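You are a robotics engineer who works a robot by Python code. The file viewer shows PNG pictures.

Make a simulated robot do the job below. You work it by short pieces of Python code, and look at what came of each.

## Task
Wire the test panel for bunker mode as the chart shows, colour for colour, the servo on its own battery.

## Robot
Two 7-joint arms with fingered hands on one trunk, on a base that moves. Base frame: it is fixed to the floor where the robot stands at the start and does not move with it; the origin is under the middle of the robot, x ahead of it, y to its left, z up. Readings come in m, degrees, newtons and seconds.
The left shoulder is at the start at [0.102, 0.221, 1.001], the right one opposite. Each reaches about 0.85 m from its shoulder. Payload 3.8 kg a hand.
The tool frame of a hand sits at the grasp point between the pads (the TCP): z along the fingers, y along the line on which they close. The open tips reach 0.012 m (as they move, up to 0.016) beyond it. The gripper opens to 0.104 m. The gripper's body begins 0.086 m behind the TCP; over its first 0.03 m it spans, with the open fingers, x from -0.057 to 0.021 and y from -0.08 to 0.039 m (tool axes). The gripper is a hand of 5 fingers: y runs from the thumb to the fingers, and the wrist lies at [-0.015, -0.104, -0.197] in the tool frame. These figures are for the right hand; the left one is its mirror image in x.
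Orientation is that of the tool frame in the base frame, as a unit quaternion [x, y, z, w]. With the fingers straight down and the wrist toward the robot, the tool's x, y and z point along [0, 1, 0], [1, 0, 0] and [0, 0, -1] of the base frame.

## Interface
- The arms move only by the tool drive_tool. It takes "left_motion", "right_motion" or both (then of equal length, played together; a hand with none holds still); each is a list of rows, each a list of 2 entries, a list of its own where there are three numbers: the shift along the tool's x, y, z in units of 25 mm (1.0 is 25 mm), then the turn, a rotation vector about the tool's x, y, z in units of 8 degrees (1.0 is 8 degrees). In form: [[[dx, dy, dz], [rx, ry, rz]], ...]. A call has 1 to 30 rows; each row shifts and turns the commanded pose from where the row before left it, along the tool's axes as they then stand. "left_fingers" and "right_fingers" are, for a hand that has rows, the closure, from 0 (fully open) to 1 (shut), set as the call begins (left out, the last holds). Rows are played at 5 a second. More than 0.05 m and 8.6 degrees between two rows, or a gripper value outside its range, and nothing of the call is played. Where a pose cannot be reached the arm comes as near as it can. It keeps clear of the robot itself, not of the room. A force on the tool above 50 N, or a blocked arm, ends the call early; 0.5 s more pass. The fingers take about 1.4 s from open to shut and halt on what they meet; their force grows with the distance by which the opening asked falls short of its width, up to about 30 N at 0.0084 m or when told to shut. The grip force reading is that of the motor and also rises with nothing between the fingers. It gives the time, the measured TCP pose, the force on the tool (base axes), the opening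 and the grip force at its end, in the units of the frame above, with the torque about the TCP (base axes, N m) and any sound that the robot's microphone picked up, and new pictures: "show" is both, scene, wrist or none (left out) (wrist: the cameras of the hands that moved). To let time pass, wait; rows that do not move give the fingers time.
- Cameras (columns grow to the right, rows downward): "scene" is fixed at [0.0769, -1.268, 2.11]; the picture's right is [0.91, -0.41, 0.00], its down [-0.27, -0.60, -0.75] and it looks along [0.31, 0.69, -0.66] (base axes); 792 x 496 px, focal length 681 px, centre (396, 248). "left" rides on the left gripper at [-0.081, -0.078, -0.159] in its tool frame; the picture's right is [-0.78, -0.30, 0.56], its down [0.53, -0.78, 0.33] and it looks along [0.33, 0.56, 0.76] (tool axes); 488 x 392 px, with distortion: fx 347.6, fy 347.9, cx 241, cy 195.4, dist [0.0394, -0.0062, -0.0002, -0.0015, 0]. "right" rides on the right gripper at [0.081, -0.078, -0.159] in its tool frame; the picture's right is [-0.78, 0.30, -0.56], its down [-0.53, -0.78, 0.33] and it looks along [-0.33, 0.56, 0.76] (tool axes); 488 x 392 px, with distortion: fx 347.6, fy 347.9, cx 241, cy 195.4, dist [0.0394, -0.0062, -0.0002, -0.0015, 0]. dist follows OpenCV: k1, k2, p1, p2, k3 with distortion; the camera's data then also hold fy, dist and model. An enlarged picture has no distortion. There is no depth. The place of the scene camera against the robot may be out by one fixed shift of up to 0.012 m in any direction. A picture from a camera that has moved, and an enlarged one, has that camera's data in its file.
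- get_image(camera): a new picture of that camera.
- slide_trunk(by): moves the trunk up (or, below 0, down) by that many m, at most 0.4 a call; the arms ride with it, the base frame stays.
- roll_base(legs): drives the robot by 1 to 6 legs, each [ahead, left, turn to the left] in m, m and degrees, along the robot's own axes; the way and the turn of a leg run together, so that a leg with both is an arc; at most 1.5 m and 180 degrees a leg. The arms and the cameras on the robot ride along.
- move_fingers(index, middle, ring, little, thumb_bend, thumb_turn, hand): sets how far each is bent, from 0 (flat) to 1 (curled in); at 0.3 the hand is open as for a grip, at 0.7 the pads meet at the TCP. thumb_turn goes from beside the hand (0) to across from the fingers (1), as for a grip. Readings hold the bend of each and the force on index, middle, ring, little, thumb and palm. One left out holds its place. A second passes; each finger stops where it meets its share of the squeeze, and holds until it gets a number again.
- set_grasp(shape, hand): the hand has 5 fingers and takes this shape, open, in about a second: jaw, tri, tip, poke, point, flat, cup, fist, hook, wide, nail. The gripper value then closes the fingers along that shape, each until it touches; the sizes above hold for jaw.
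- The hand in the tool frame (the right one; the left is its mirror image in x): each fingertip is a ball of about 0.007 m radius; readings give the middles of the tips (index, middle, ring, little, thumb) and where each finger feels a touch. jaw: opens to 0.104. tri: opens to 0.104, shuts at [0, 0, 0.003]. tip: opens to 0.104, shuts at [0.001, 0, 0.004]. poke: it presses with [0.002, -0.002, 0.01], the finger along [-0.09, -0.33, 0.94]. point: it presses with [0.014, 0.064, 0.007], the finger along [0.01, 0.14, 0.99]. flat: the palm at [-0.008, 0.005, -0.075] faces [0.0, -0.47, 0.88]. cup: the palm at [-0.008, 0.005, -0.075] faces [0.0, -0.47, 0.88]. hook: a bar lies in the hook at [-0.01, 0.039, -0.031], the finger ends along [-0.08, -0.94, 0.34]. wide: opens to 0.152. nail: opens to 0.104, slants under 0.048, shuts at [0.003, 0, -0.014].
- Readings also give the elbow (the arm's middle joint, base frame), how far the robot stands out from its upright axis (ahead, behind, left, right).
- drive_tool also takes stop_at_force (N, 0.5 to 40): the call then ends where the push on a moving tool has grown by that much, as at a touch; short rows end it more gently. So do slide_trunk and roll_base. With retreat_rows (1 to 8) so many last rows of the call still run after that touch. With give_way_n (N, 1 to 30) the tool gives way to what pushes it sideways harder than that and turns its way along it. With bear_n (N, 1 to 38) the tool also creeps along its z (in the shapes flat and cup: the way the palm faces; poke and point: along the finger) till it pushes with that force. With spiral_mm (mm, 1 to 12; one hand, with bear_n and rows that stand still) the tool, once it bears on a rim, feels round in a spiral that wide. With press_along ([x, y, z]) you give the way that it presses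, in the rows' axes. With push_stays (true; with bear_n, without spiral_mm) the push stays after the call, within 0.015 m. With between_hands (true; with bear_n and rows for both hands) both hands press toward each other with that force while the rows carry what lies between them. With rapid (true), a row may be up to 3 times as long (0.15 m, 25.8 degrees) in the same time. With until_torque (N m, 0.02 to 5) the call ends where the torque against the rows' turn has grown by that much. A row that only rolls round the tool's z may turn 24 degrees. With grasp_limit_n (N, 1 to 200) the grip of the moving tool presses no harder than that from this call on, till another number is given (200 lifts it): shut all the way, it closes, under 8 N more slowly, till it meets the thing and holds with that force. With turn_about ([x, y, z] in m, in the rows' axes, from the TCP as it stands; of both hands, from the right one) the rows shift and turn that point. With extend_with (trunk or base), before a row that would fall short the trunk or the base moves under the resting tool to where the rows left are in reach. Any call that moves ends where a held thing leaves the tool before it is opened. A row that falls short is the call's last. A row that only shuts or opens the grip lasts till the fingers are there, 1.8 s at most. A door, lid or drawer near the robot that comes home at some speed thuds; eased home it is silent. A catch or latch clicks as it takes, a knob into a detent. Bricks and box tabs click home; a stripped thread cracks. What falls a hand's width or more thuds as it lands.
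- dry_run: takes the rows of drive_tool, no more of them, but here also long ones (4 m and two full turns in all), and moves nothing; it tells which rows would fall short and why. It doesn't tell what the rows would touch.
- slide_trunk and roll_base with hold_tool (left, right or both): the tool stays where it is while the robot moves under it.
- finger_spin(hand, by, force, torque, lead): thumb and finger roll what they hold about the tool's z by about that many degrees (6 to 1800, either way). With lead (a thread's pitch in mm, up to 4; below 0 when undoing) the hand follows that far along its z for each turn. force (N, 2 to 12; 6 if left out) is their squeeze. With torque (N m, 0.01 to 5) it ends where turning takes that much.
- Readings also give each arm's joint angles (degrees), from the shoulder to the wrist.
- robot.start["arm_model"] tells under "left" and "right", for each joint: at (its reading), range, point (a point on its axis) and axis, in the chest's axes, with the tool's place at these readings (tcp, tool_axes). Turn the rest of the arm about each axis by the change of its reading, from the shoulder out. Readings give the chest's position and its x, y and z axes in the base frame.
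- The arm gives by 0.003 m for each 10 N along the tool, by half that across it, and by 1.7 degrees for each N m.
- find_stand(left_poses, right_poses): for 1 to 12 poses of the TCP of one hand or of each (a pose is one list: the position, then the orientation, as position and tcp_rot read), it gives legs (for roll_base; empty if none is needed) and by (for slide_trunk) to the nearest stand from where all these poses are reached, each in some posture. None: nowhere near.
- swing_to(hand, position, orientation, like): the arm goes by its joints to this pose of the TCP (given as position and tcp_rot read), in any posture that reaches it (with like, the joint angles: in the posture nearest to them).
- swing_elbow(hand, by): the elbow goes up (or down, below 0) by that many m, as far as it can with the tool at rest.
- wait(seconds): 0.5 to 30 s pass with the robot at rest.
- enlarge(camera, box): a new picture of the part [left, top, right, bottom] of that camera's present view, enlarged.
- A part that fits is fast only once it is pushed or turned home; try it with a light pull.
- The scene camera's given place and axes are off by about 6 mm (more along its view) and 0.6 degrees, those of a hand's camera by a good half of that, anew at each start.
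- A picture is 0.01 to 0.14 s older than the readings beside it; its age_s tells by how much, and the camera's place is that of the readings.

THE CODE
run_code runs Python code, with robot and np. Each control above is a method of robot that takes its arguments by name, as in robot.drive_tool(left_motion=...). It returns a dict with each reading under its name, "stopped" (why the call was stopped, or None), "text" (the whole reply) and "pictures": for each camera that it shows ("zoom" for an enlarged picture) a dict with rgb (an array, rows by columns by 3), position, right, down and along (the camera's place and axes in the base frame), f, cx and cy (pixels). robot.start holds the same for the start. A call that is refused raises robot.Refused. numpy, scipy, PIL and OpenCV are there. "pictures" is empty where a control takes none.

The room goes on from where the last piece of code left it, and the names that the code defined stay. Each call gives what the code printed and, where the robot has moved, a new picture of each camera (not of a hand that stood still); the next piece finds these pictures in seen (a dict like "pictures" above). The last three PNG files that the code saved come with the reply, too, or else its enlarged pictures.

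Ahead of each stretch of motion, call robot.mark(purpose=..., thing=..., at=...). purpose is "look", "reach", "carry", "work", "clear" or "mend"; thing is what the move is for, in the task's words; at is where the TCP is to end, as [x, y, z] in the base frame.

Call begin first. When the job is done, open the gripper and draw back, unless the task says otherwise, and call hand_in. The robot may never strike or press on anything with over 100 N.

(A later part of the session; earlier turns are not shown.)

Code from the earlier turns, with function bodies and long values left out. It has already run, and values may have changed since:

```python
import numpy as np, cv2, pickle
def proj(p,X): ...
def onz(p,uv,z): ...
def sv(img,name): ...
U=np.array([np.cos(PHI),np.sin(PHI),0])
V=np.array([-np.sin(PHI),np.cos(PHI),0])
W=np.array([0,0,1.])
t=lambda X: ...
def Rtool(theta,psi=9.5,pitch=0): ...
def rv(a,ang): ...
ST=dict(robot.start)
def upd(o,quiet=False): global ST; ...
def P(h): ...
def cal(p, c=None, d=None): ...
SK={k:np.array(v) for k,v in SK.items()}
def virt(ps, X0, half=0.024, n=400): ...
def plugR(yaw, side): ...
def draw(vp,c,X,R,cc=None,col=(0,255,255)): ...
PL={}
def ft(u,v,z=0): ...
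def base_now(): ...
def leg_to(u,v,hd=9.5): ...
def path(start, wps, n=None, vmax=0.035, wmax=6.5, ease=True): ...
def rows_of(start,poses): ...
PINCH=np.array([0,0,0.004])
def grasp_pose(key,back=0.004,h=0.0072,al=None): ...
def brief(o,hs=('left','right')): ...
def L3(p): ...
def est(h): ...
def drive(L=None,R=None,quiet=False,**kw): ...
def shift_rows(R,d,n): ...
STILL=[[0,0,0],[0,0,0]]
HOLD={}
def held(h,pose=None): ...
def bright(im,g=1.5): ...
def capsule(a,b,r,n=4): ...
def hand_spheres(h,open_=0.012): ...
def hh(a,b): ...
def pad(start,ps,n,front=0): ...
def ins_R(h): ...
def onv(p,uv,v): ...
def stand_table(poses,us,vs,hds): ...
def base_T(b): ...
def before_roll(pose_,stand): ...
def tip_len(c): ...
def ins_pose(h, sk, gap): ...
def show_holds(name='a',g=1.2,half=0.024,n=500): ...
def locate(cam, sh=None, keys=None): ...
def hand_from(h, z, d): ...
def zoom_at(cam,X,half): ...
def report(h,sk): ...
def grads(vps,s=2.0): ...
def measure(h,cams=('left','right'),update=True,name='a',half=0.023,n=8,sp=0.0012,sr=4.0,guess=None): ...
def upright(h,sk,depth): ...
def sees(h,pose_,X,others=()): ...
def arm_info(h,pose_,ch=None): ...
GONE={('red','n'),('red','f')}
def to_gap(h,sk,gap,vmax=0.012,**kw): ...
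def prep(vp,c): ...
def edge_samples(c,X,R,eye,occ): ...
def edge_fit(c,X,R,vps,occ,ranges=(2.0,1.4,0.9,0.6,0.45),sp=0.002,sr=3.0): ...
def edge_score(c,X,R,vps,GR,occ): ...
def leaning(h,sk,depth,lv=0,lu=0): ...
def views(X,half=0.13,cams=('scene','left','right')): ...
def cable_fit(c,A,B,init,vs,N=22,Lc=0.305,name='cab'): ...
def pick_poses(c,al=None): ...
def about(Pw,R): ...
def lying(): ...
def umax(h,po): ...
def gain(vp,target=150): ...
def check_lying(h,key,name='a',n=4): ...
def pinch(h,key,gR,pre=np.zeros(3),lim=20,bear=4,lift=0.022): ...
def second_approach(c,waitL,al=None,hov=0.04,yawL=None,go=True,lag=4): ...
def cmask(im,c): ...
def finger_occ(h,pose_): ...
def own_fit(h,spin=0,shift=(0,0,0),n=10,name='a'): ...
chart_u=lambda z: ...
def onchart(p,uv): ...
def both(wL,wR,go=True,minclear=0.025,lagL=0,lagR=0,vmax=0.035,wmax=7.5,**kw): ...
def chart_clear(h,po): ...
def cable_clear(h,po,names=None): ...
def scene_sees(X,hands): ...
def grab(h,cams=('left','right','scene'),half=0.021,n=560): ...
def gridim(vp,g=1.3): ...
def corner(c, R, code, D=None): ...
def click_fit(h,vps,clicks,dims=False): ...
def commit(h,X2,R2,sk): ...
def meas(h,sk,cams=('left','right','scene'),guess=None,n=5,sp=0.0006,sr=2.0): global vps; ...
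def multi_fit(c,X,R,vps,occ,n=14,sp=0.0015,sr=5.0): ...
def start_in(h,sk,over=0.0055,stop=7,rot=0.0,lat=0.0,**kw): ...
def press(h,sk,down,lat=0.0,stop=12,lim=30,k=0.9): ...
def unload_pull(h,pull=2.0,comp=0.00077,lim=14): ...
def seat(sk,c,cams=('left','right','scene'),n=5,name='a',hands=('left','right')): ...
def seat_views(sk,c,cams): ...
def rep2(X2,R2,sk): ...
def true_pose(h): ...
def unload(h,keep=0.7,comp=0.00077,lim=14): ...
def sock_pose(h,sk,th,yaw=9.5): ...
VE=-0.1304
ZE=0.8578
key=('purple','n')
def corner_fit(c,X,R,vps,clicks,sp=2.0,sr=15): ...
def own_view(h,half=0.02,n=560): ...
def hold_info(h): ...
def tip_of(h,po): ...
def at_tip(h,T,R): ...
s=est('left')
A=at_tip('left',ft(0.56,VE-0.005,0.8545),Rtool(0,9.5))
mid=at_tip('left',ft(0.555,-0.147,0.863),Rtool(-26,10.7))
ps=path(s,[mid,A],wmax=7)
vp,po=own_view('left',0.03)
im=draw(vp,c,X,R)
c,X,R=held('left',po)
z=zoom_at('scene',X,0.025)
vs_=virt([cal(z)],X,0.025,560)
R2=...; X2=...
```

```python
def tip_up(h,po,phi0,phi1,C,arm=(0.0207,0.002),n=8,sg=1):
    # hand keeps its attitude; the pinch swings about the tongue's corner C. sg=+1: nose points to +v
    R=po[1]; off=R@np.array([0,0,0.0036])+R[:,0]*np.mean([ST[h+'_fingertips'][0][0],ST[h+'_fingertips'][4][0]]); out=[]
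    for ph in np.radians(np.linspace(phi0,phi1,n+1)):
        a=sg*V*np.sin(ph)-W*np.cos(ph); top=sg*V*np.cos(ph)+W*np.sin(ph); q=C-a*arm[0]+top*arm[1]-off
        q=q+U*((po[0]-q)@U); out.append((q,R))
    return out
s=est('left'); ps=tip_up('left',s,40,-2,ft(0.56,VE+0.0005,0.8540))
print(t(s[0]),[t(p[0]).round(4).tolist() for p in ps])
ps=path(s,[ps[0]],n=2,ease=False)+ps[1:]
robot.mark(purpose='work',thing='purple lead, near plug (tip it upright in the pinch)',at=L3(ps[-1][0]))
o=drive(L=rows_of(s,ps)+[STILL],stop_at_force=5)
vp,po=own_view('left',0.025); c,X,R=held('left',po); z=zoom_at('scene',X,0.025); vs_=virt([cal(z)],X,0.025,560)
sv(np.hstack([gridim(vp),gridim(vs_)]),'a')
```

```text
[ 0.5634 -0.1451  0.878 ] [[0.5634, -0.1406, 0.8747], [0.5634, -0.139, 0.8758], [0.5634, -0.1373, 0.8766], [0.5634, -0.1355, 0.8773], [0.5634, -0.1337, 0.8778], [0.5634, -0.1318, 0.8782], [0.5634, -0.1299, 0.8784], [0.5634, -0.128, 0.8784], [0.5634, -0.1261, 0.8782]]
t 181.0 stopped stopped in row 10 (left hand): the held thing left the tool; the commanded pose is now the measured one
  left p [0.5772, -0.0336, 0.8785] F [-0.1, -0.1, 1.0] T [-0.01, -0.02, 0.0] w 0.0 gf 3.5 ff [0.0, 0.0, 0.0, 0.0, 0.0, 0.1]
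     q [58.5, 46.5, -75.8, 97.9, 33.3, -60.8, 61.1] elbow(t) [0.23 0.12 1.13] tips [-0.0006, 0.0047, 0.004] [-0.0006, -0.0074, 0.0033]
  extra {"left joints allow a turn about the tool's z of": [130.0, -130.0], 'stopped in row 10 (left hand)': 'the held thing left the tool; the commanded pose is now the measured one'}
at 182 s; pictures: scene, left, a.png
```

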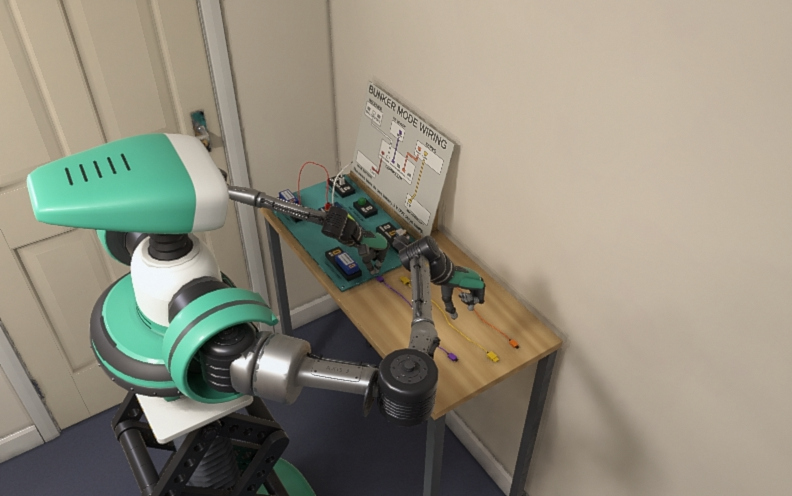

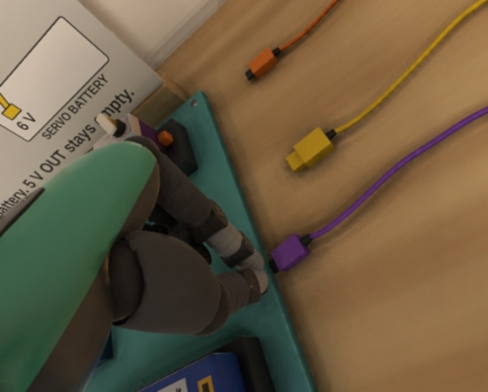

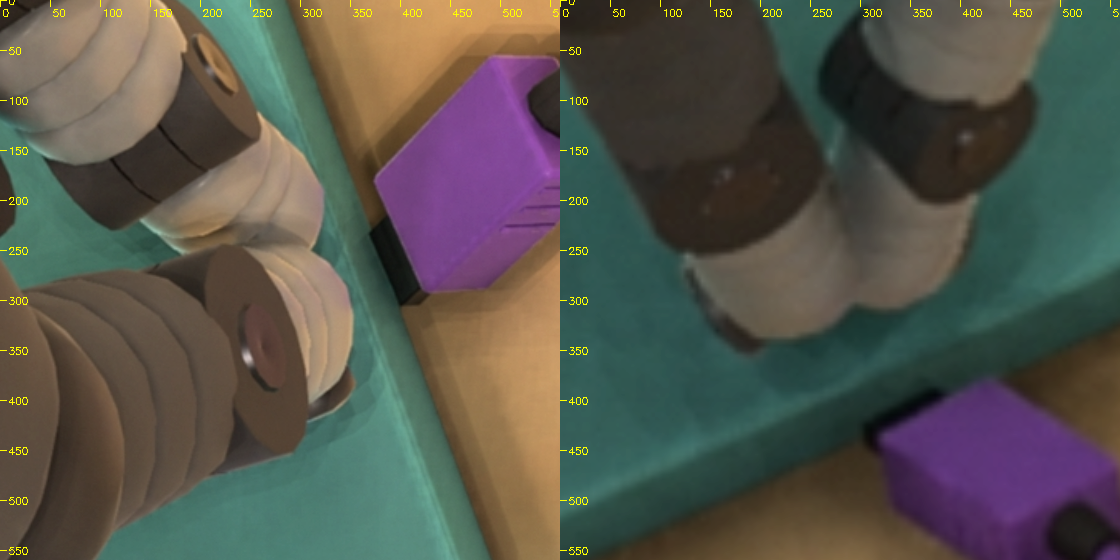

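```python
del HOLD['left']; GONE.discard(key)
def refit_lying(key,guess,yaw,cams=('scene','left','right'),half=0.024,name='a',n=8,sp=0.002):
    R=plugR(yaw,key[1]); vs=[]
    for cam in cams:
        z=zoom_at(cam,guess,half)
        if z is not None: vs.append(gain(virt([cal(z)],guess,half,480)))
    occ=[finger_occ(h,est(h)) for h in('left','right')]; occ=(np.vstack([o[0] for o in occ]),np.concatenate([o[1] for o in occ]))
    X2,R2,ims,e=multi_fit(key[0],guess,R,vs,occ,n,sp,3.0)
    if len(vs)==1: o=vs[0]['position']; X2=o+(X2-o)*(guess[2]-o[2])/(X2[2]-o[2])
    w=R2[:,1]*np.sign(R2[:,1]@U); print(key,t(X2).round(4),'yaw %.1f pitch %.1f roll %.1f'%(np.degrees(np.arctan2(w[1],w[0])),np.degrees(R2[2,0]),np.degrees(w[2])))
    sv(np.hstack(ims),name); return X2,np.degrees(np.arctan2(w[1],w[0])),vs
Xn,yn,vs=refit_lying(key,ft(0.561,-0.1472,0.854),10,cams=('scene','left'))
sc=robot.get_image(camera='scene')['pictures']['scene']; sc['cam']='scene'; g=onz(cal(sc),(452.5,356.5),0.855); g[2]=0.854; print(t(g))
Xf,yf,vs=refit_lying(('purple','f'),g,12,cams=('scene','right'),name='b')
```

```text
scores [240, 226, 225, 220, 219, 213, 181, 47]
('purple', 'n') [ 0.5629 -0.1476  0.8546] yaw 15.0 pitch -4.2 roll -1.1
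[ 0.5624 -0.4676  0.854 ]
scores [431, 429, 428, 425, 417, 414, 309, 126]
('purple', 'f') [ 0.5618 -0.4694  0.8543] yaw 19.6 pitch 0.2 roll 2.8
at 182 s; pictures: a.png, b.png
```

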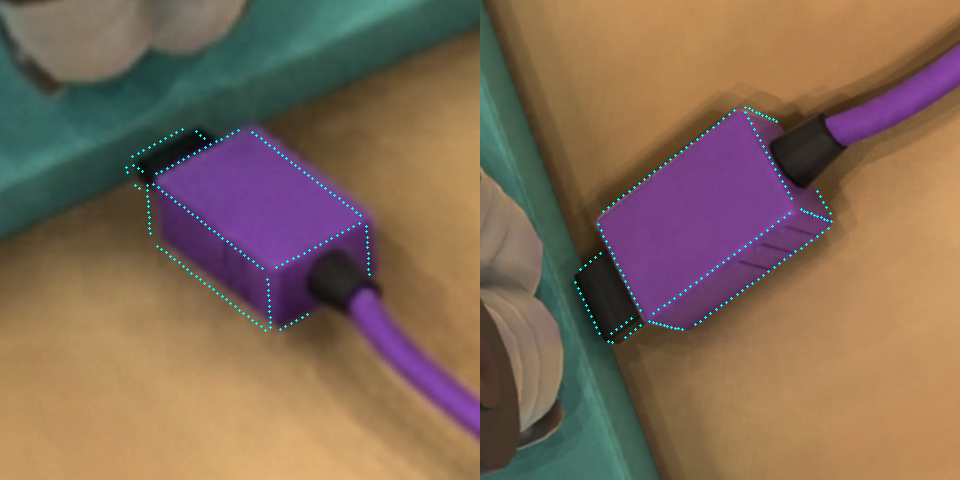

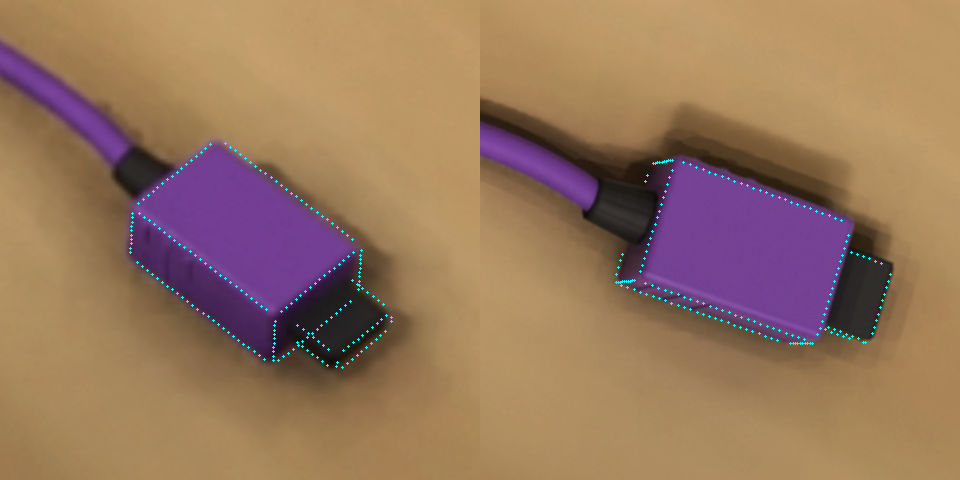

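```python
PL[key]=[ft(0.5633,-0.1476,0.854),14.0]; Xf[2]=0.854; PL[('purple','f')]=[Xf,19.3]
def grasp2(key,back=0.004,h=0.008,al=None,pit=3.0):
    gp,gR=grasp_pose(key,back=back,h=h,al=al); c=gp+gR@PINCH; R=rv(np.cross(gR[:,1],W),np.radians(pit))@gR
    return c-R@PINCH+gR[:,1]*0.0012,R
gp,gR=grasp2(key); print(np.degrees(gR[2,1]))
robot.mark(purpose='mend',thing='purple lead, near plug',at=L3(gp))
s=est('left')
o=both([(ft(0.564,-0.145,0.882),Rtool(-30,12)),(gp+W*0.012,gR)],None,wmax=7,left_fingers=0.73,grasp_limit_n=20)
dX,po=check_lying('left',key)
```

```text
2.9986294095020347
11 rows; hands clear 0.115; apart 0.376..0.396; chart 0.147 0.240; every row is in reach
t 184.7 stopped None
  left p [0.5837, -0.0586, 0.8731] F [0.6, 0.0, -0.8] T [0.03, -0.02, 0.0] w 0.0274 gf 0.0 ff [0.1, 0.0, 0.0, 0.0, 0.0, 0.0]
     q [65.6, 11.0, -95.4, 68.9, 11.5, -100.3, 55.2] elbow(t) [ 0.3  -0.05  1.12] tips [-0.001, 0.021, 0.0042] [0.0002, -0.022, 0.0035]
  extra {"left joints allow a turn about the tool's z of": [100.0, -40.0]}
scores [182, 181, 181, 97]
('purple', 'n') seen minus model (u,v,z) mm [-0.7  0.2 -0. ] turn [-5.5  0.3 -1.4]
at 185 s; pictures: scene, left, a.png
```

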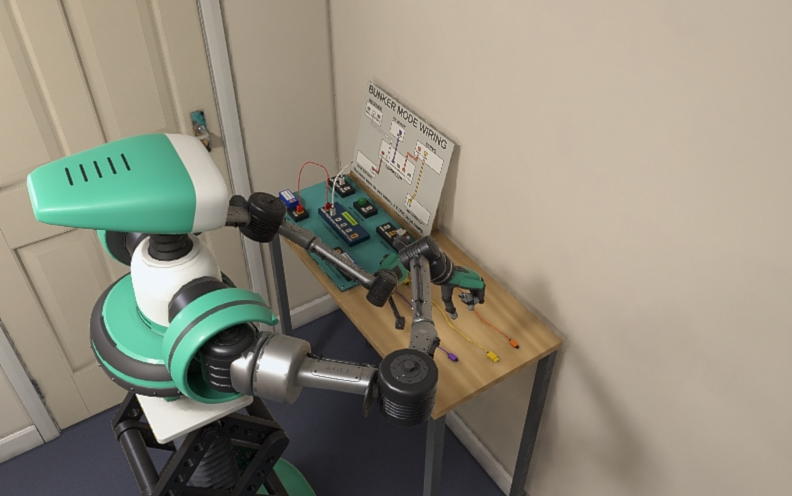

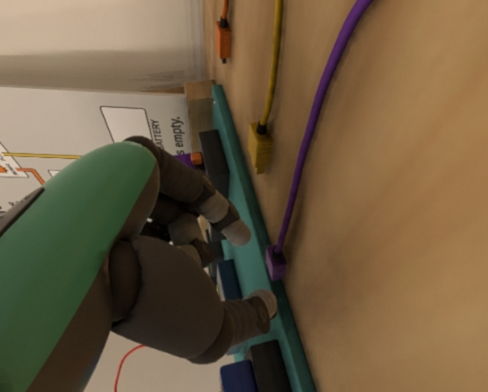

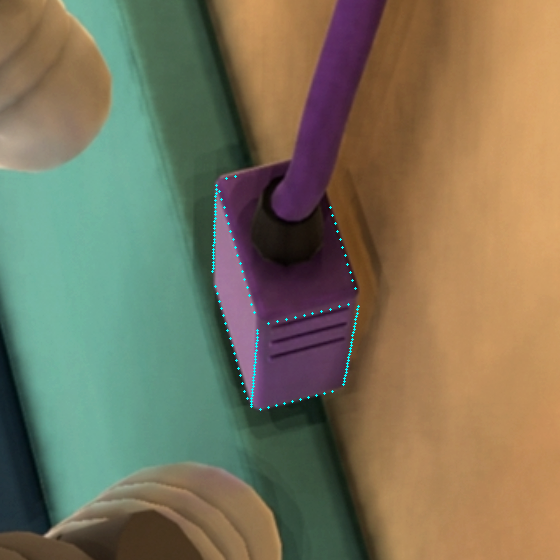

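```python
s=est('left'); g=(gp+dX*[1,1,0]-W*0.0003,gR)
o=drive(L=rows_of(s,path(s,[g],n=3)))
o=drive(L=[STILL]*3,left_fingers=1.0,grasp_limit_n=9)
p=est('left')[0]; Rp=rv(U,np.radians(-5))@plugR(13,'n'); q=gR.T@(PL[key][0]+dX+W*0.0008-p); q[1]=-0.002; HOLD['left']=dict(c='purple',p=q,R=gR.T@Rp); GONE.add(key); hold_info('left')
hd=own_fit('left')
```

```text
t 185.7 stopped None
  left p [0.5828, -0.0605, 0.8616] F [-0.1, 0.4, 0.9] T [-0.03, -0.02, 0.02] w 0.0274 gf 0.1 ff [0.0, 0.0, 0.0, 0.0, 0.8, 0.1]
     q [64.5, 10.0, -95.9, 66.8, 11.0, -98.8, 55.2] elbow(t) [ 0.3  -0.05  1.11] tips [-0.001, 0.021, 0.0042] [0.0002, -0.022, 0.0035]
  extra {'left_touch': [None, None, None, None, [-0.0026, -0.0251, 0.0117]], "left joints allow a turn about the tool's z of": [100.0, -40.0]}
t 187.6 stopped None
  left p [0.5826, -0.0602, 0.8614] F [0.3, -0.9, 0.1] T [0.02, -0.03, 0.02] w 0.0074 gf 8.8 ff [8.8, 0.1, 0.0, 0.1, 8.8, 0.1]
     q [64.5, 10.1, -95.9, 66.9, 11.0, -98.8, 55.3] elbow(t) [ 0.3  -0.05  1.11] tips [-0.0013, 0.0075, 0.0035] [0.0003, -0.0137, 0.0034]
  extra {'left_mean force': [0.14, 0.2, 0.2], 'left_touch': [[-0.0016, 0.0039, 0.0045], None, None, None, [-0.0004, -0.0089, 0.003]], 'right_mean force': [-0.01, 0.06, -0.17], "left joints allow a turn about the tool's z of": [100.0, -40.0]}
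left axis from tool z 33.0 deg, toward y 0.7; width skew x -3.2 z 1.2; pinch in plug (mm) [-5.7 -0.9  2.5]
scores [39, 39, 39, 38, 37, 18, 12, -4, -9, -30]
left p [ 0.0012 -0.0056  0.0113] turn in tool axes [ 7.5  5.  -2.3]
at 188 s; pictures: scene, left, a.png
```

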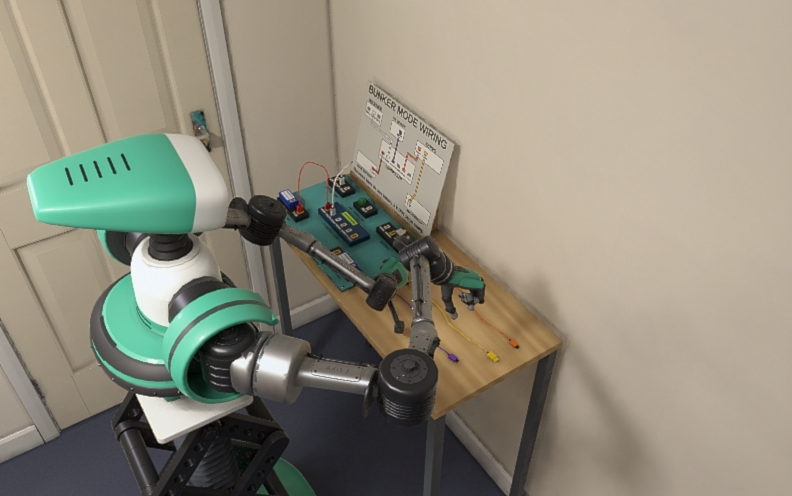

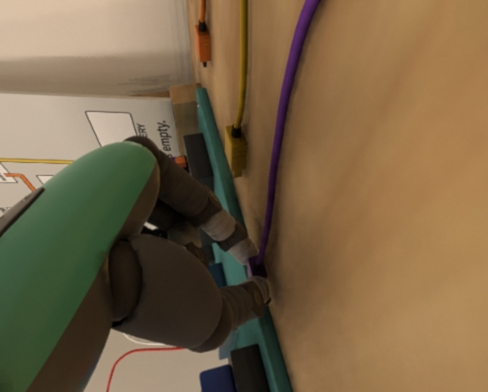

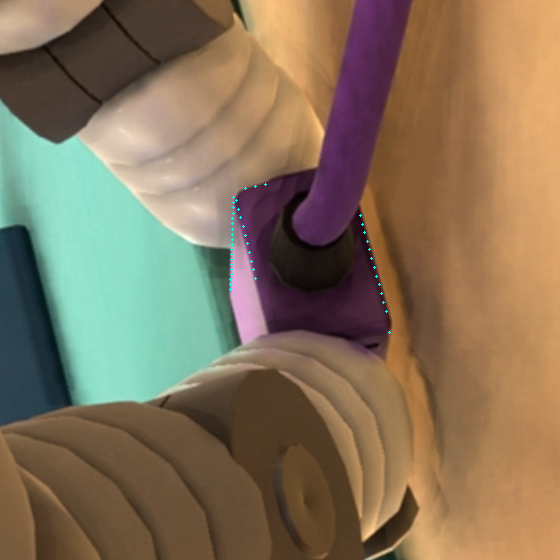

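```python
HOLD['left']['p']=np.array([-0.0003,-0.004,0.0105])
def second2(c,waitL,al=None,hov=0.035,yawL=0,lim=18,lag=5,go=True,pit=3.0):
    sL=est('left'); sR=est('right'); gp2,gR2=grasp2((c,'f'),al=al,pit=pit); Rl=rv(W,np.radians(yawL))@ins_R('left')
    pl=path(sL,[(sL[0]+W*0.014-V*0.004,sL[1]),(waitL,Rl)],wmax=7.5,vmax=0.02); pr=path(sR,[(gp2+W*hov,gR2)])
    n=max(len(pl),len(pr)+lag); A=pad(sL,pl,n); B=pad(sR,pr,n,n-len(pr)); cl=min(hh(a,b) for a,b in zip(A,B))
    d=robot.dry_run(left_motion=rows_of(sL,A),right_motion=rows_of(sR,B))['text']; print(n,'clear %.3f final %.3f'%(cl,hh(A[-1],(gp2,gR2))),'chart %.3f'%min(chart_clear('left',a) for a in A),d.split('\n')[0])
    if go and d.startswith('every') and cl>0.025:
        robot.mark(purpose='reach',thing=c+' lead, far plug',at=L3(gp2))
        return drive(L=rows_of(sL,A),R=rows_of(sR,B),grasp_limit_n=lim)
o=second2('purple',ft(0.563,-0.21,0.935),yawL=3)
kf=('purple','f')
Xf,yf,vs=refit_lying(kf,PL[kf][0],PL[kf][1],cams=('scene','right'),name='b',sp=0.003)
```

```text
17 clear 0.029 final 0.101 chart 0.180 every row is in reach
t 191.6 stopped None
  left p [0.5902, -0.1137, 0.9353] F [0.2, 0.6, -0.8] T [0.01, 0.01, -0.03] w 0.0049 gf 17.8 ff [16.8, 0.0, 0.0, 0.0, 17.0, 0.1]
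     q [48.7, 47.4, -61.8, 102.3, 42.2, -45.4, 73.8] elbow(t) [0.21 0.12 1.11] tips [-0.0013, 0.0075, 0.0035] [0.0003, -0.0137, 0.0034]
  right p [0.6294, -0.3625, 0.8975] F [0.3, -0.7, -0.7] T [0.01, 0.0, -0.01] w 0.0291 gf 0.0 ff [0.0, 0.1, 0.1, 0.0, 0.0, 0.1]
     q [79.4, 22.8, -112.1, 89.7, 18.6, -92.0, 59.4] elbow(t) [ 0.31 -0.61  1.18] tips [-0.0005, 0.0222, 0.0043] [-0.0001, -0.0225, 0.0026]
  extra {'left_touch': [[-0.0005, 0.0043, 0.0039], None, None, None, [-0.0012, -0.0093, 0.0032]], "left joints allow a turn about the tool's z of": [20.0, -160.0], "right joints allow a turn about the tool's z of": [50.0, -130.0]}
scores [-122, -129, -131, -133, -154, -218, -242, -255]
('purple', 'f') [ 0.5663 -0.4745  0.8558] yaw 7.6 pitch -20.0 roll 1.2
at 192 s; pictures: scene, right, left, b.png
```

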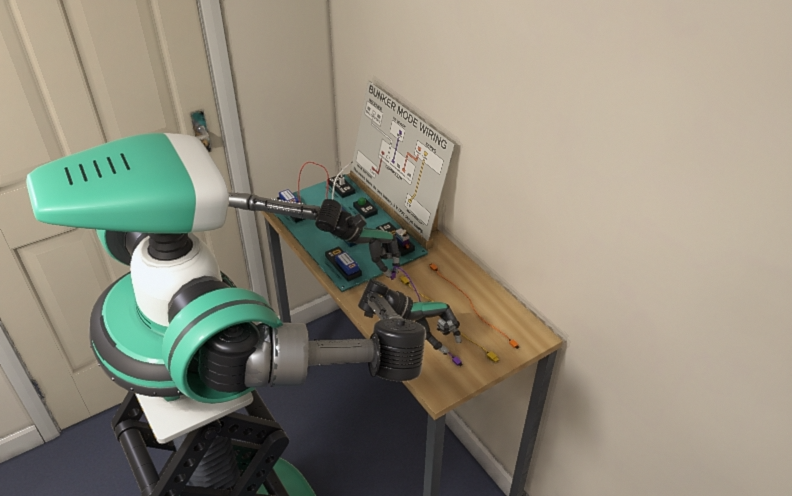

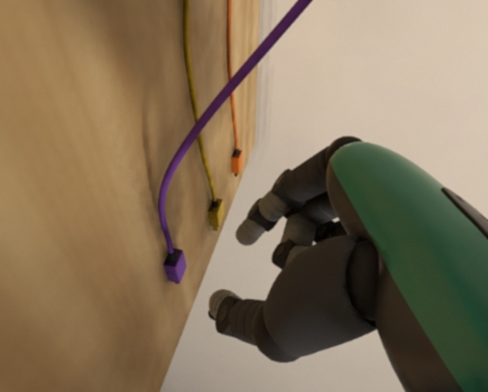

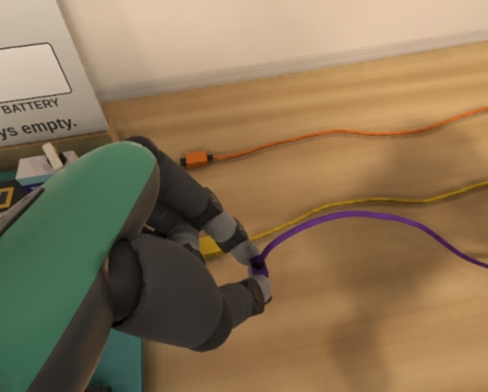

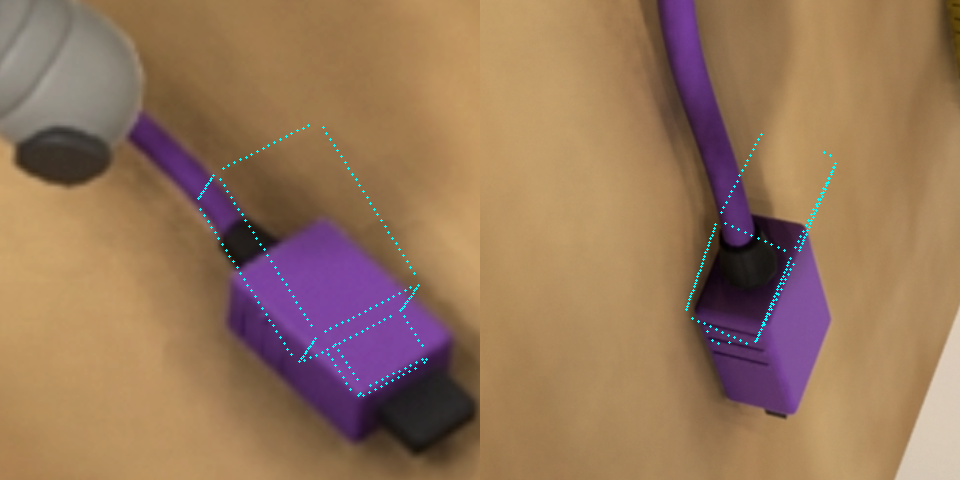

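```python
g=onz(vs[0],(338,328),0.854); print(t(g))
Xf,yf,vs=refit_lying(kf,g,20,cams=('scene','right'),name='b',sp=0.0012)
```

```text
[ 0.563 -0.484  0.854]
scores [216, 215, 214, 211, 209, 207, 207, 174]
('purple', 'f') [ 0.5621 -0.4854  0.8558] yaw 14.3 pitch -1.8 roll 2.4
at 192 s; pictures: b.png
```

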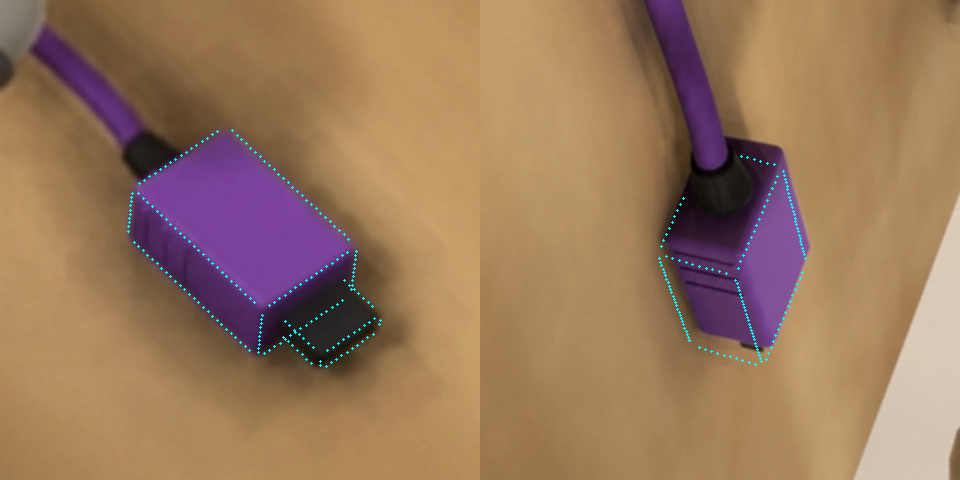

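```python
PL[kf]=[ft(0.563,-0.4842,0.854),14.5]
dX,po=check_lying('right',kf)
gp2,gR2=grasp2(kf)
s=po; g=(gp2+dX*[1,1,0]+W*0.0002,gR2)
robot.mark(purpose='reach',thing='purple lead, far plug',at=L3(g[0]))
o=drive(R=rows_of(s,path(s,[(g[0]+W*0.012,gR2),g],vmax=0.014)))
dX,po=check_lying('right',kf,name='b'); print('plug in tool',po[1].T@(PL[kf][0]+dX-po[0]))
```

```text
scores [179, 179, 177, 172]
('purple', 'f') seen minus model (u,v,z) mm [ 0.6 -0.4  1.9] turn [-0.7 -2.4 -2.7]
t 193.2 stopped None
  right p [0.6347, -0.3772, 0.8594] F [-0.2, 1.1, 2.8] T [-0.06, 0.09, 0.02] w 0.0291 gf 0.1 ff [0.0, 0.0, 0.0, 0.0, 3.2, 0.0]
     q [74.7, 20.1, -111.8, 81.1, 18.0, -90.8, 61.6] elbow(t) [ 0.31 -0.59  1.15] tips [-0.0005, 0.0222, 0.0043] [-0.0026, -0.022, 0.0029]
  extra {'left_touch': [[-0.001, 0.0035, 0.0041], None, None, None, [-0.0001, -0.0093, 0.0039]], 'right_touch': [None, None, None, None, [0.0026, -0.0255, 0.0122]], "right joints allow a turn about the tool's z of": [70.0, -120.0]}
scores [125, 125, 53, 22]
('purple', 'f') seen minus model (u,v,z) mm [-0.5 -0.7  2.2] turn [0.3 1.4 1.8]
plug in tool [-0.0009 -0.0025  0.0092]
at 193 s; pictures: scene, right, a.png, b.png
```

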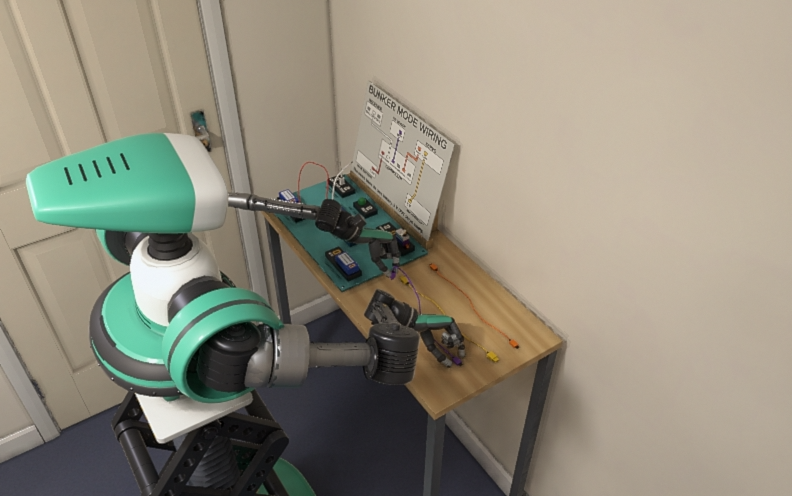

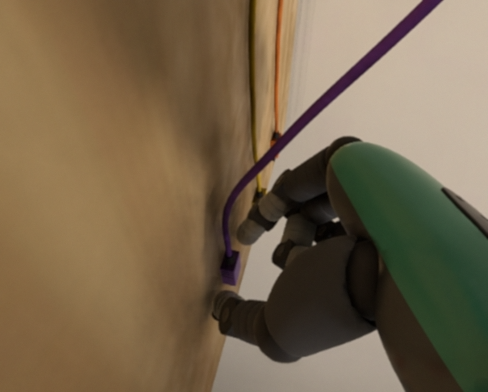

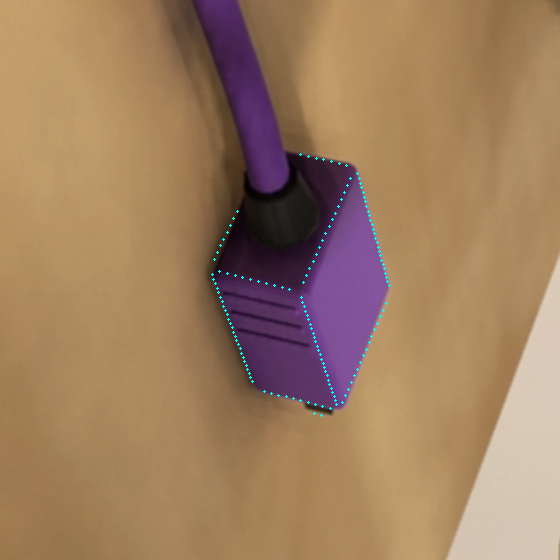

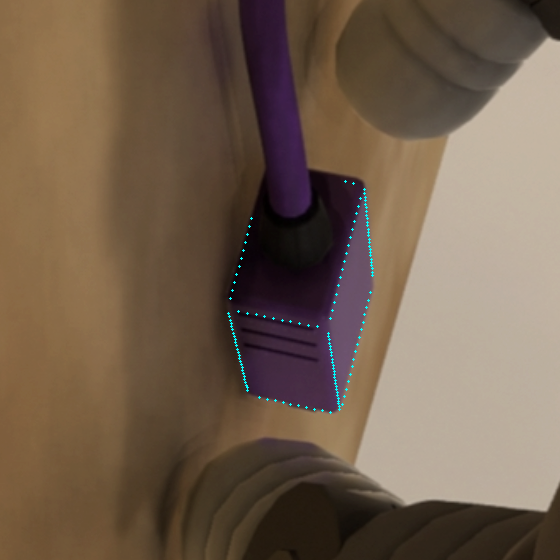

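```python
o=drive(R=shift_rows(gR2,W*0.0014,1)+[STILL]*2,right_fingers=1.0,grasp_limit_n=9)
HOLD['right']=dict(c='purple',p=np.array([-0.0003,-0.002,0.0098]),R=gR2.T@plugR(14.5,'f')); GONE.add(kf); hold_info('right')
hd=own_fit('right')
```

```text
t 194.4 stopped None
  right p [0.6339, -0.3767, 0.8612] F [-0.1, 0.3, 1.6] T [0.02, 0.0, 0.02] w 0.0053 gf 7.1 ff [1.8, 0.0, 0.0, 0.1, 2.5, 0.0]
     q [74.8, 20.2, -111.7, 81.4, 18.0, -90.9, 61.6] elbow(t) [ 0.31 -0.59  1.15] tips [0.001, 0.0117, 0.0049] [-0.0013, -0.0128, 0.0043]
  extra {'left_mean force': [0.02, -0.26, -0.22], 'left_touch': [[-0.0008, 0.0036, 0.0041], None, None, None, [-0.0002, -0.0101, 0.0033]], 'right_mean force': [-0.52, 0.08, 1.01], 'right_touch': [[0.0008, 0.007, 0.0047], None, None, None, [-0.0005, -0.0077, 0.0068]], "right joints allow a turn about the tool's z of": [70.0, -120.0]}
right axis from tool z -38.0 deg, toward y -0.0; width skew x 2.4 z 1.8; pinch in plug (mm) [-5.1  0.8  3.6]
scores [17, 16, 15, 15, 14, 12, 12, 11, 9, 7]
right p [-0.0006 -0.0032  0.0102] turn in tool axes [-0.2  0.3 -1. ]
at 194 s; pictures: scene, right, a.png
```

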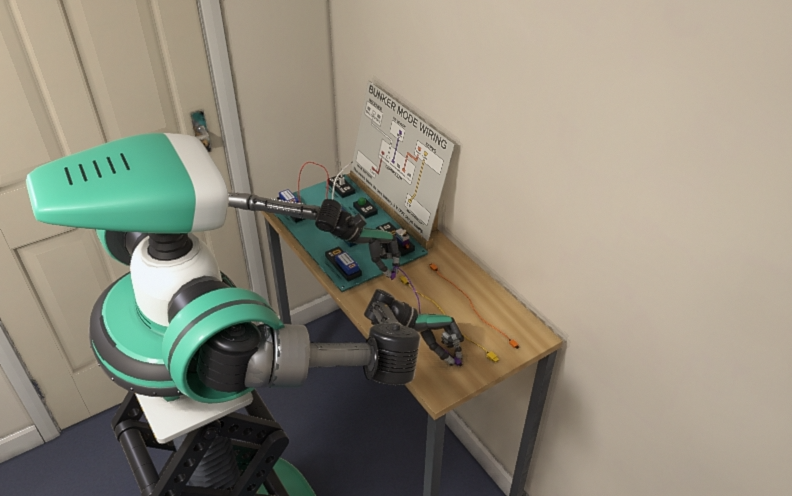

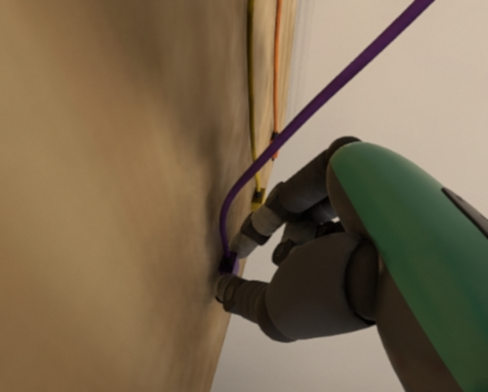

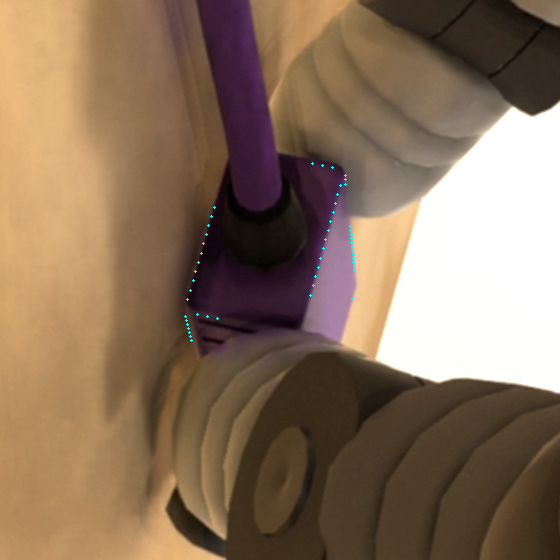

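```python
robot.mark(purpose='carry',thing='purple lead',at=L3(ins_pose('right','SENSOR',-0.006)[0]))
o=drive(R=[STILL]*2+shift_rows(gR2,W*0.016,3))
HOLD['right']['p']=np.array([-0.0005,-0.003,0.0102])
pL=ins_pose('left','OUT',0.002); print(t(pL[0]),t(pL[1][:,2]))
Rr=ins_R('right'); res=[]
for u in (0.56,0.59,0.62,0.65,0.68):
  for v in (-0.11,-0.08,-0.05,-0.02):
    for z in (0.94,0.96,0.98):
      for th in (0,10,20):
        po=(ft(u,v,z),rv(U,np.radians(-th))@Rr); m,o_=sees('right',po,SK['OUT']+W*0.005,[('left',pL)]); d=np.linalg.norm(po[0]-pL[0])
        if d<0.24: res.append((round(m,3),u,v,z,th,round(hh(pL,po),3),round(scene_sees(SK['OUT'],[('left',pL),('right',po)]),3),round(d,3),t(o_-SK['OUT']).round(2).tolist()))
for r in sorted(res,key=lambda a:-a[0])[:25]: print(*r)
print(t(rv(U,np.radians(-10))@Rr[:,2]))
```

```text
t 195.8 stopped None
  right p [0.6345, -0.3781, 0.8764] F [-0.4, -0.1, -0.1] T [0.01, -0.02, -0.02] w 0.0108 gf 4.3 ff [3.5, 0.0, 0.1, 0.0, 3.5, 0.1]
     q [76.1, 21.5, -110.9, 83.9, 18.5, -92.1, 60.5] elbow(t) [ 0.31 -0.6   1.16] tips [0.001, 0.0112, 0.0043] [-0.0001, -0.0136, 0.003]
  extra {'left_touch': [[-0.0016, 0.0047, 0.0042], None, None, None, [0.0002, -0.009, 0.0024]], 'right_touch': [[0.0011, 0.0062, 0.0043], None, None, None, [0.0006, -0.0075, 0.003]], "right joints allow a turn about the tool's z of": [70.0, -120.0]}
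[0.695  0.1164 0.9038] [ 0.0216 -0.5438 -0.8389]
0.024 0.59 -0.08 0.94 0 0.194 0.019 0.226 [-0.18, -0.22, 0.24]
0.024 0.62 -0.08 0.94 0 0.184 0.006 0.213 [-0.15, -0.22, 0.24]
0.024 0.65 -0.08 0.94 0 0.179 0.013 0.205 [-0.12, -0.22, 0.24]
0.024 0.65 -0.08 0.96 0 0.184 0.004 0.209 [-0.12, -0.22, 0.26]
0.023 0.59 -0.08 0.96 0 0.198 0.01 0.23 [-0.18, -0.22, 0.26]
0.023 0.62 -0.08 0.96 0 0.189 -0.001 0.218 [-0.15, -0.22, 0.26]
0.023 0.62 -0.08 0.98 0 0.195 -0.017 0.224 [-0.15, -0.22, 0.28]
0.023 0.62 -0.05 0.94 0 0.156 -0.001 0.186 [-0.15, -0.19, 0.24]
0.023 0.65 -0.08 0.98 0 0.19 -0.005 0.215 [-0.12, -0.22, 0.28]
0.023 0.65 -0.05 0.94 0 0.15 -0.006 0.176 [-0.12, -0.19, 0.24]
0.023 0.68 -0.08 0.96 0 0.182 0.021 0.205 [-0.09, -0.22, 0.26]
0.023 0.68 -0.08 0.98 0 0.189 0.017 0.211 [-0.09, -0.22, 0.28]
0.023 0.68 -0.05 0.94 0 0.148 0.007 0.171 [-0.09, -0.19, 0.24]
0.023 0.68 -0.05 0.96 0 0.154 0.002 0.176 [-0.09, -0.19, 0.26]
0.022 0.56 -0.05 0.94 0 0.182 0.021 0.217 [-0.21, -0.19, 0.24]
0.022 0.56 -0.05 0.96 0 0.186 0.007 0.222 [-0.21, -0.19, 0.26]
0.022 0.59 -0.08 0.94 10 0.193 0.003 0.226 [-0.18, -0.19, 0.24]
0.022 0.59 -0.08 0.98 0 0.204 -0.006 0.235 [-0.18, -0.22, 0.28]
0.022 0.59 -0.05 0.94 0 0.167 0.013 0.2 [-0.18, -0.19, 0.24]
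0.022 0.59 -0.05 0.96 0 0.172 -0.002 0.205 [-0.18, -0.19, 0.26]
0.022 0.62 -0.08 0.94 10 0.181 -0.016 0.213 [-0.15, -0.19, 0.24]
0.022 0.62 -0.08 0.96 10 0.185 -0.031 0.218 [-0.15, -0.19, 0.26]
0.022 0.62 -0.05 0.96 0 0.161 -0.017 0.191 [-0.15, -0.19, 0.26]
0.022 0.65 -0.05 0.96 0 0.155 -0.018 0.181 [-0.12, -0.19, 0.26]
0.022 0.68 -0.05 0.98 0 0.161 0.003 0.184 [-0.09, -0.19, 0.28]
[ 0.0322  0.4686 -0.8828]
at 196 s; pictures: scene, right
```

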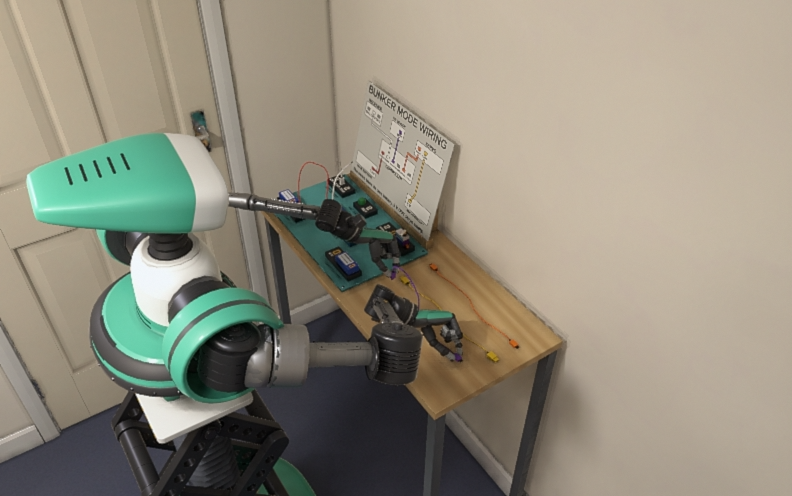

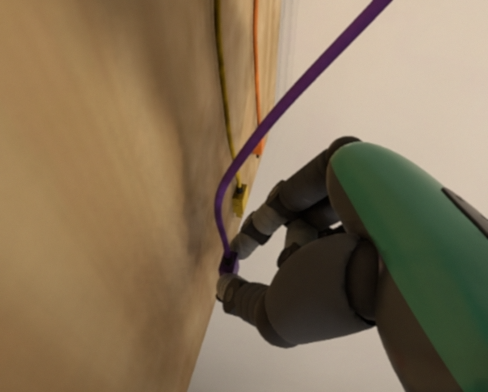

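```python
stand=(0.06,-0.03,0)
tL=before_roll((ft(0.655,0.01,0.97),ins_R('left')),stand); tR=before_roll((ft(0.60,-0.19,0.965),ins_R('right')),stand)
print(t(tL[0]),t(tR[0]), cable_clear('left',(ft(0.655,0.01,0.97),ins_R('left'))))
o=both([tL],[tR],lagL=5,grasp_limit_n=18)
if o and not o['stopped']:
    o=upd(robot.roll_base(legs=[leg_to(stand[0],stand[1],9.5+stand[2])]),True); brief(o); print(t(base_now()*[1,1,0]),base_now())
    show_holds()
```

```text
[ 0.6121 -0.2606  0.97  ] [ 0.5557 -0.4602  0.965 ] 0.06258264769775441
17 rows; hands clear 0.090; apart 0.207..0.274; chart 0.176 0.239; every row is in reach
t 199.7 stopped None
  left p [0.6465, -0.1569, 0.9713] F [0.3, -0.2, -0.3] T [0.01, -0.01, -0.01] w 0.0048 gf 17.8 ff [17.0, 0.0, 0.0, 0.0, 17.0, 0.0]
     q [58.1, 35.6, -63.4, 89.6, 49.4, -48.2, 65.6] elbow(t) [0.26 0.08 1.12] tips [-0.0013, 0.0075, 0.0035] [0.0003, -0.0137, 0.0034]
  right p [0.6235, -0.3617, 0.9648] F [0.1, 0.1, 0.3] T [-0.01, 0.01, 0.01] w 0.0088 gf 8.0 ff [7.3, 0.0, 0.0, 0.0, 7.4, 0.0]
     q [70.9, 64.8, -87.1, 103.7, 68.7, -25.3, 62.4] elbow(t) [ 0.18 -0.77  1.2 ] tips [0.001, 0.0112, 0.0043] [0.001, -0.0123, 0.0027]
  extra {'left_touch': [[-0.0011, 0.0044, 0.0043], None, None, None, [0.0003, -0.0088, 0.0029]], 'right_touch': [[0.0017, 0.0054, 0.0041], None, None, None, [0.0014, -0.0069, 0.0028]], "left joints allow a turn about the tool's z of": [30.0, -110.0], "right joints allow a turn about the tool's z of": [170.0, 0.0]}
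t 201.8 stopped None
  left p [0.6454, 0.1111, 0.9712] F [0.2, -0.8, -0.3] T [0.04, 0.01, 0.03] w 0.0048 gf 17.9 ff [17.1, 0.0, 0.0, 0.1, 17.0, 0.0]
     q [58.1, 35.6, -63.4, 89.7, 49.3, -48.3, 65.7] elbow(t) [0.3  0.34 1.12] tips [-0.0013, 0.0075, 0.0035] [0.0003, -0.0137, 0.0034]
  right p [0.6226, -0.0959, 0.965] F [0.6, 0.3, 0.1] T [0.04, 0.0, -0.01] w 0.0099 gf 8.2 ff [7.5, 0.1, 0.0, 0.0, 7.2, 0.0]
     q [70.9, 64.8, -87.1, 103.6, 68.8, -25.3, 62.3] elbow(t) [ 0.23 -0.5   1.2 ] tips [0.001, 0.0112, 0.0043] [0.0002, -0.0118, 0.0027]
  extra {'left_touch': [[-0.0011, 0.0042, 0.0039], None, None, None, [0.0, -0.0091, 0.0035]], 'right_touch': [[0.0016, 0.0065, 0.0042], None, None, None, [0.0015, -0.0064, 0.0034]]}
[ 0.0603 -0.0296  0.    ] [ 0.0644 -0.0192  9.5   ]
at 202 s; pictures: scene, right, left, a.png
```

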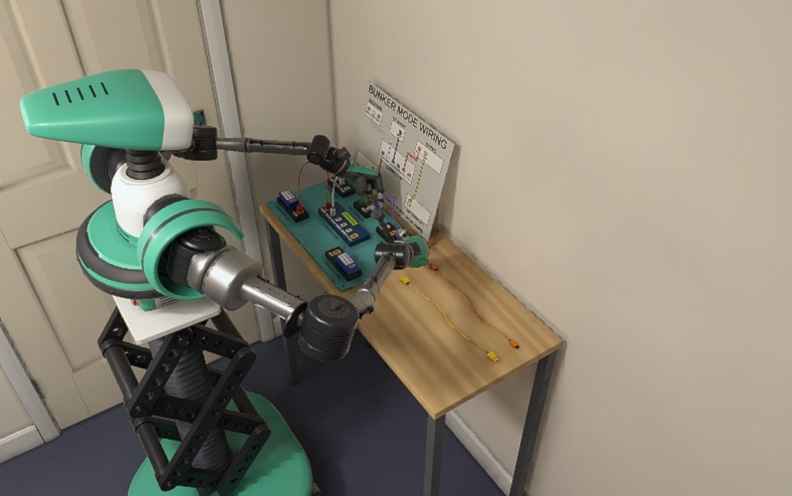

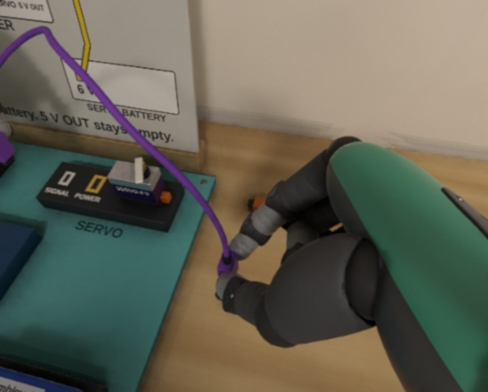

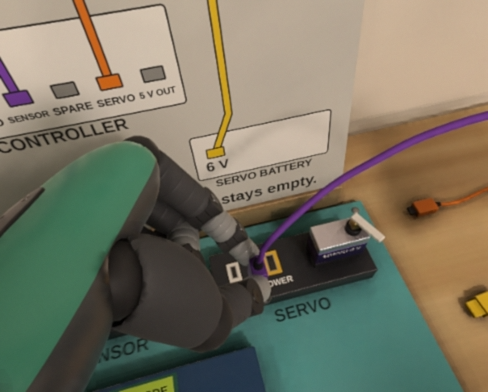

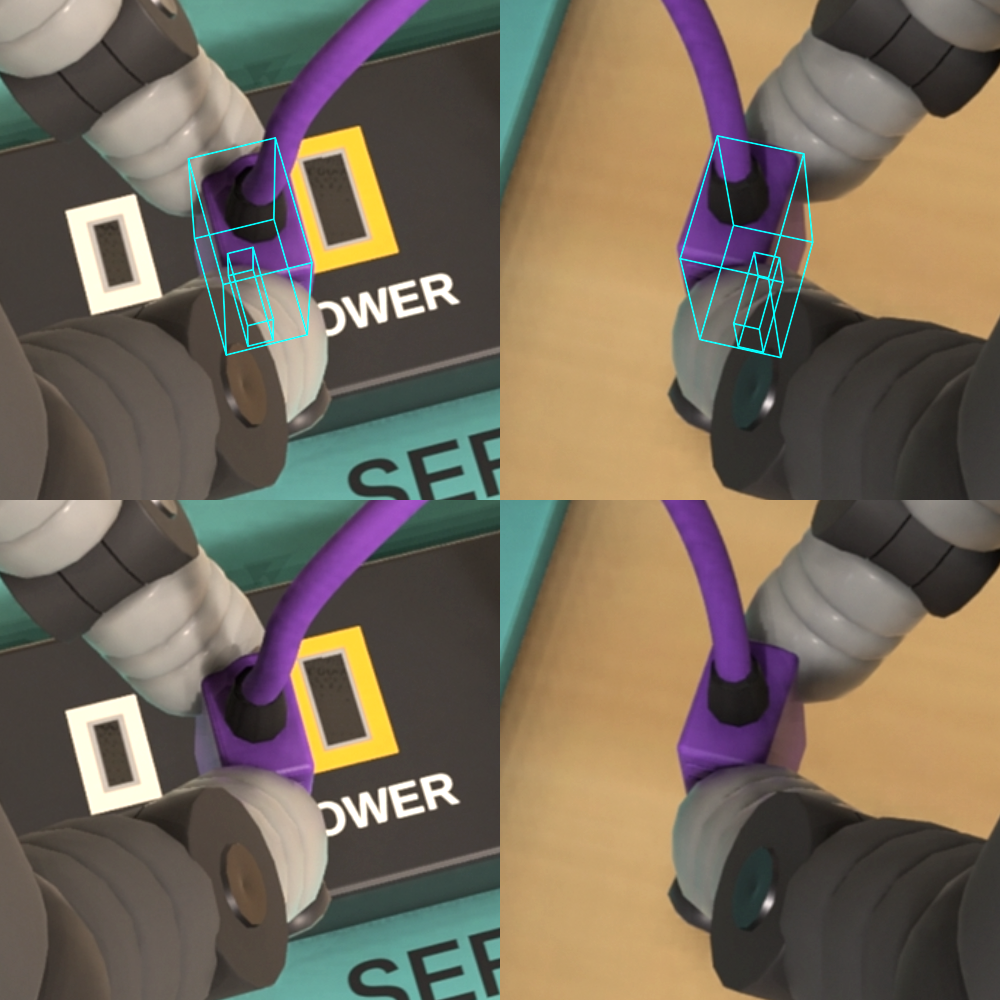

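```python
HOLD['left']['p']=np.array([-0.0005,-0.005,0.011])
pL=ins_pose('left','OUT',0.010)
for d in (0.08,0.06,0.05,0.04,0.03,0.02,0.01,0):
    po=(pL[0]-V*d+W*d*0.45,pL[1]); print(d,'white %.3f red %.3f chart %.3f'%(cable_clear('left',po,['white']),cable_clear('left',po,['red']),chart_clear('left',po)), arm_info('left',po))
print(t(np.array(ST['left_elbow'])))
```

```text
0.08 white 0.029 red 0.049 chart 0.029 (np.float64(59.376955482003694), np.float64(0.33720070982481615))
0.06 white 0.010 red 0.030 chart 0.027 (np.float64(61.34472783993428), np.float64(0.345508417010526))
0.05 white 0.002 red 0.021 chart 0.026 (np.float64(62.16486588991398), np.float64(0.34932449525066256))
0.04 white -0.006 red 0.013 chart 0.024 (np.float64(62.91922230969442), np.float64(0.3528494557827253))
0.03 white -0.009 red 0.005 chart 0.023 (np.float64(63.60484727541285), np.float64(0.35607768359661823))
0.02 white -0.010 red -0.000 chart 0.022 (np.float64(64.21889798209946), np.float64(0.3590536730446708))
0.01 white -0.008 red -0.004 chart 0.021 (np.float64(64.75876434616808), np.float64(0.3619438196975118))
0 white -0.013 red -0.004 chart 0.020 (np.float64(65.22206348150337), np.float64(0.36452407522450253))
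[0.3002 0.34   1.1215]
at 202 s; pictures: none, as the robot has not moved
```

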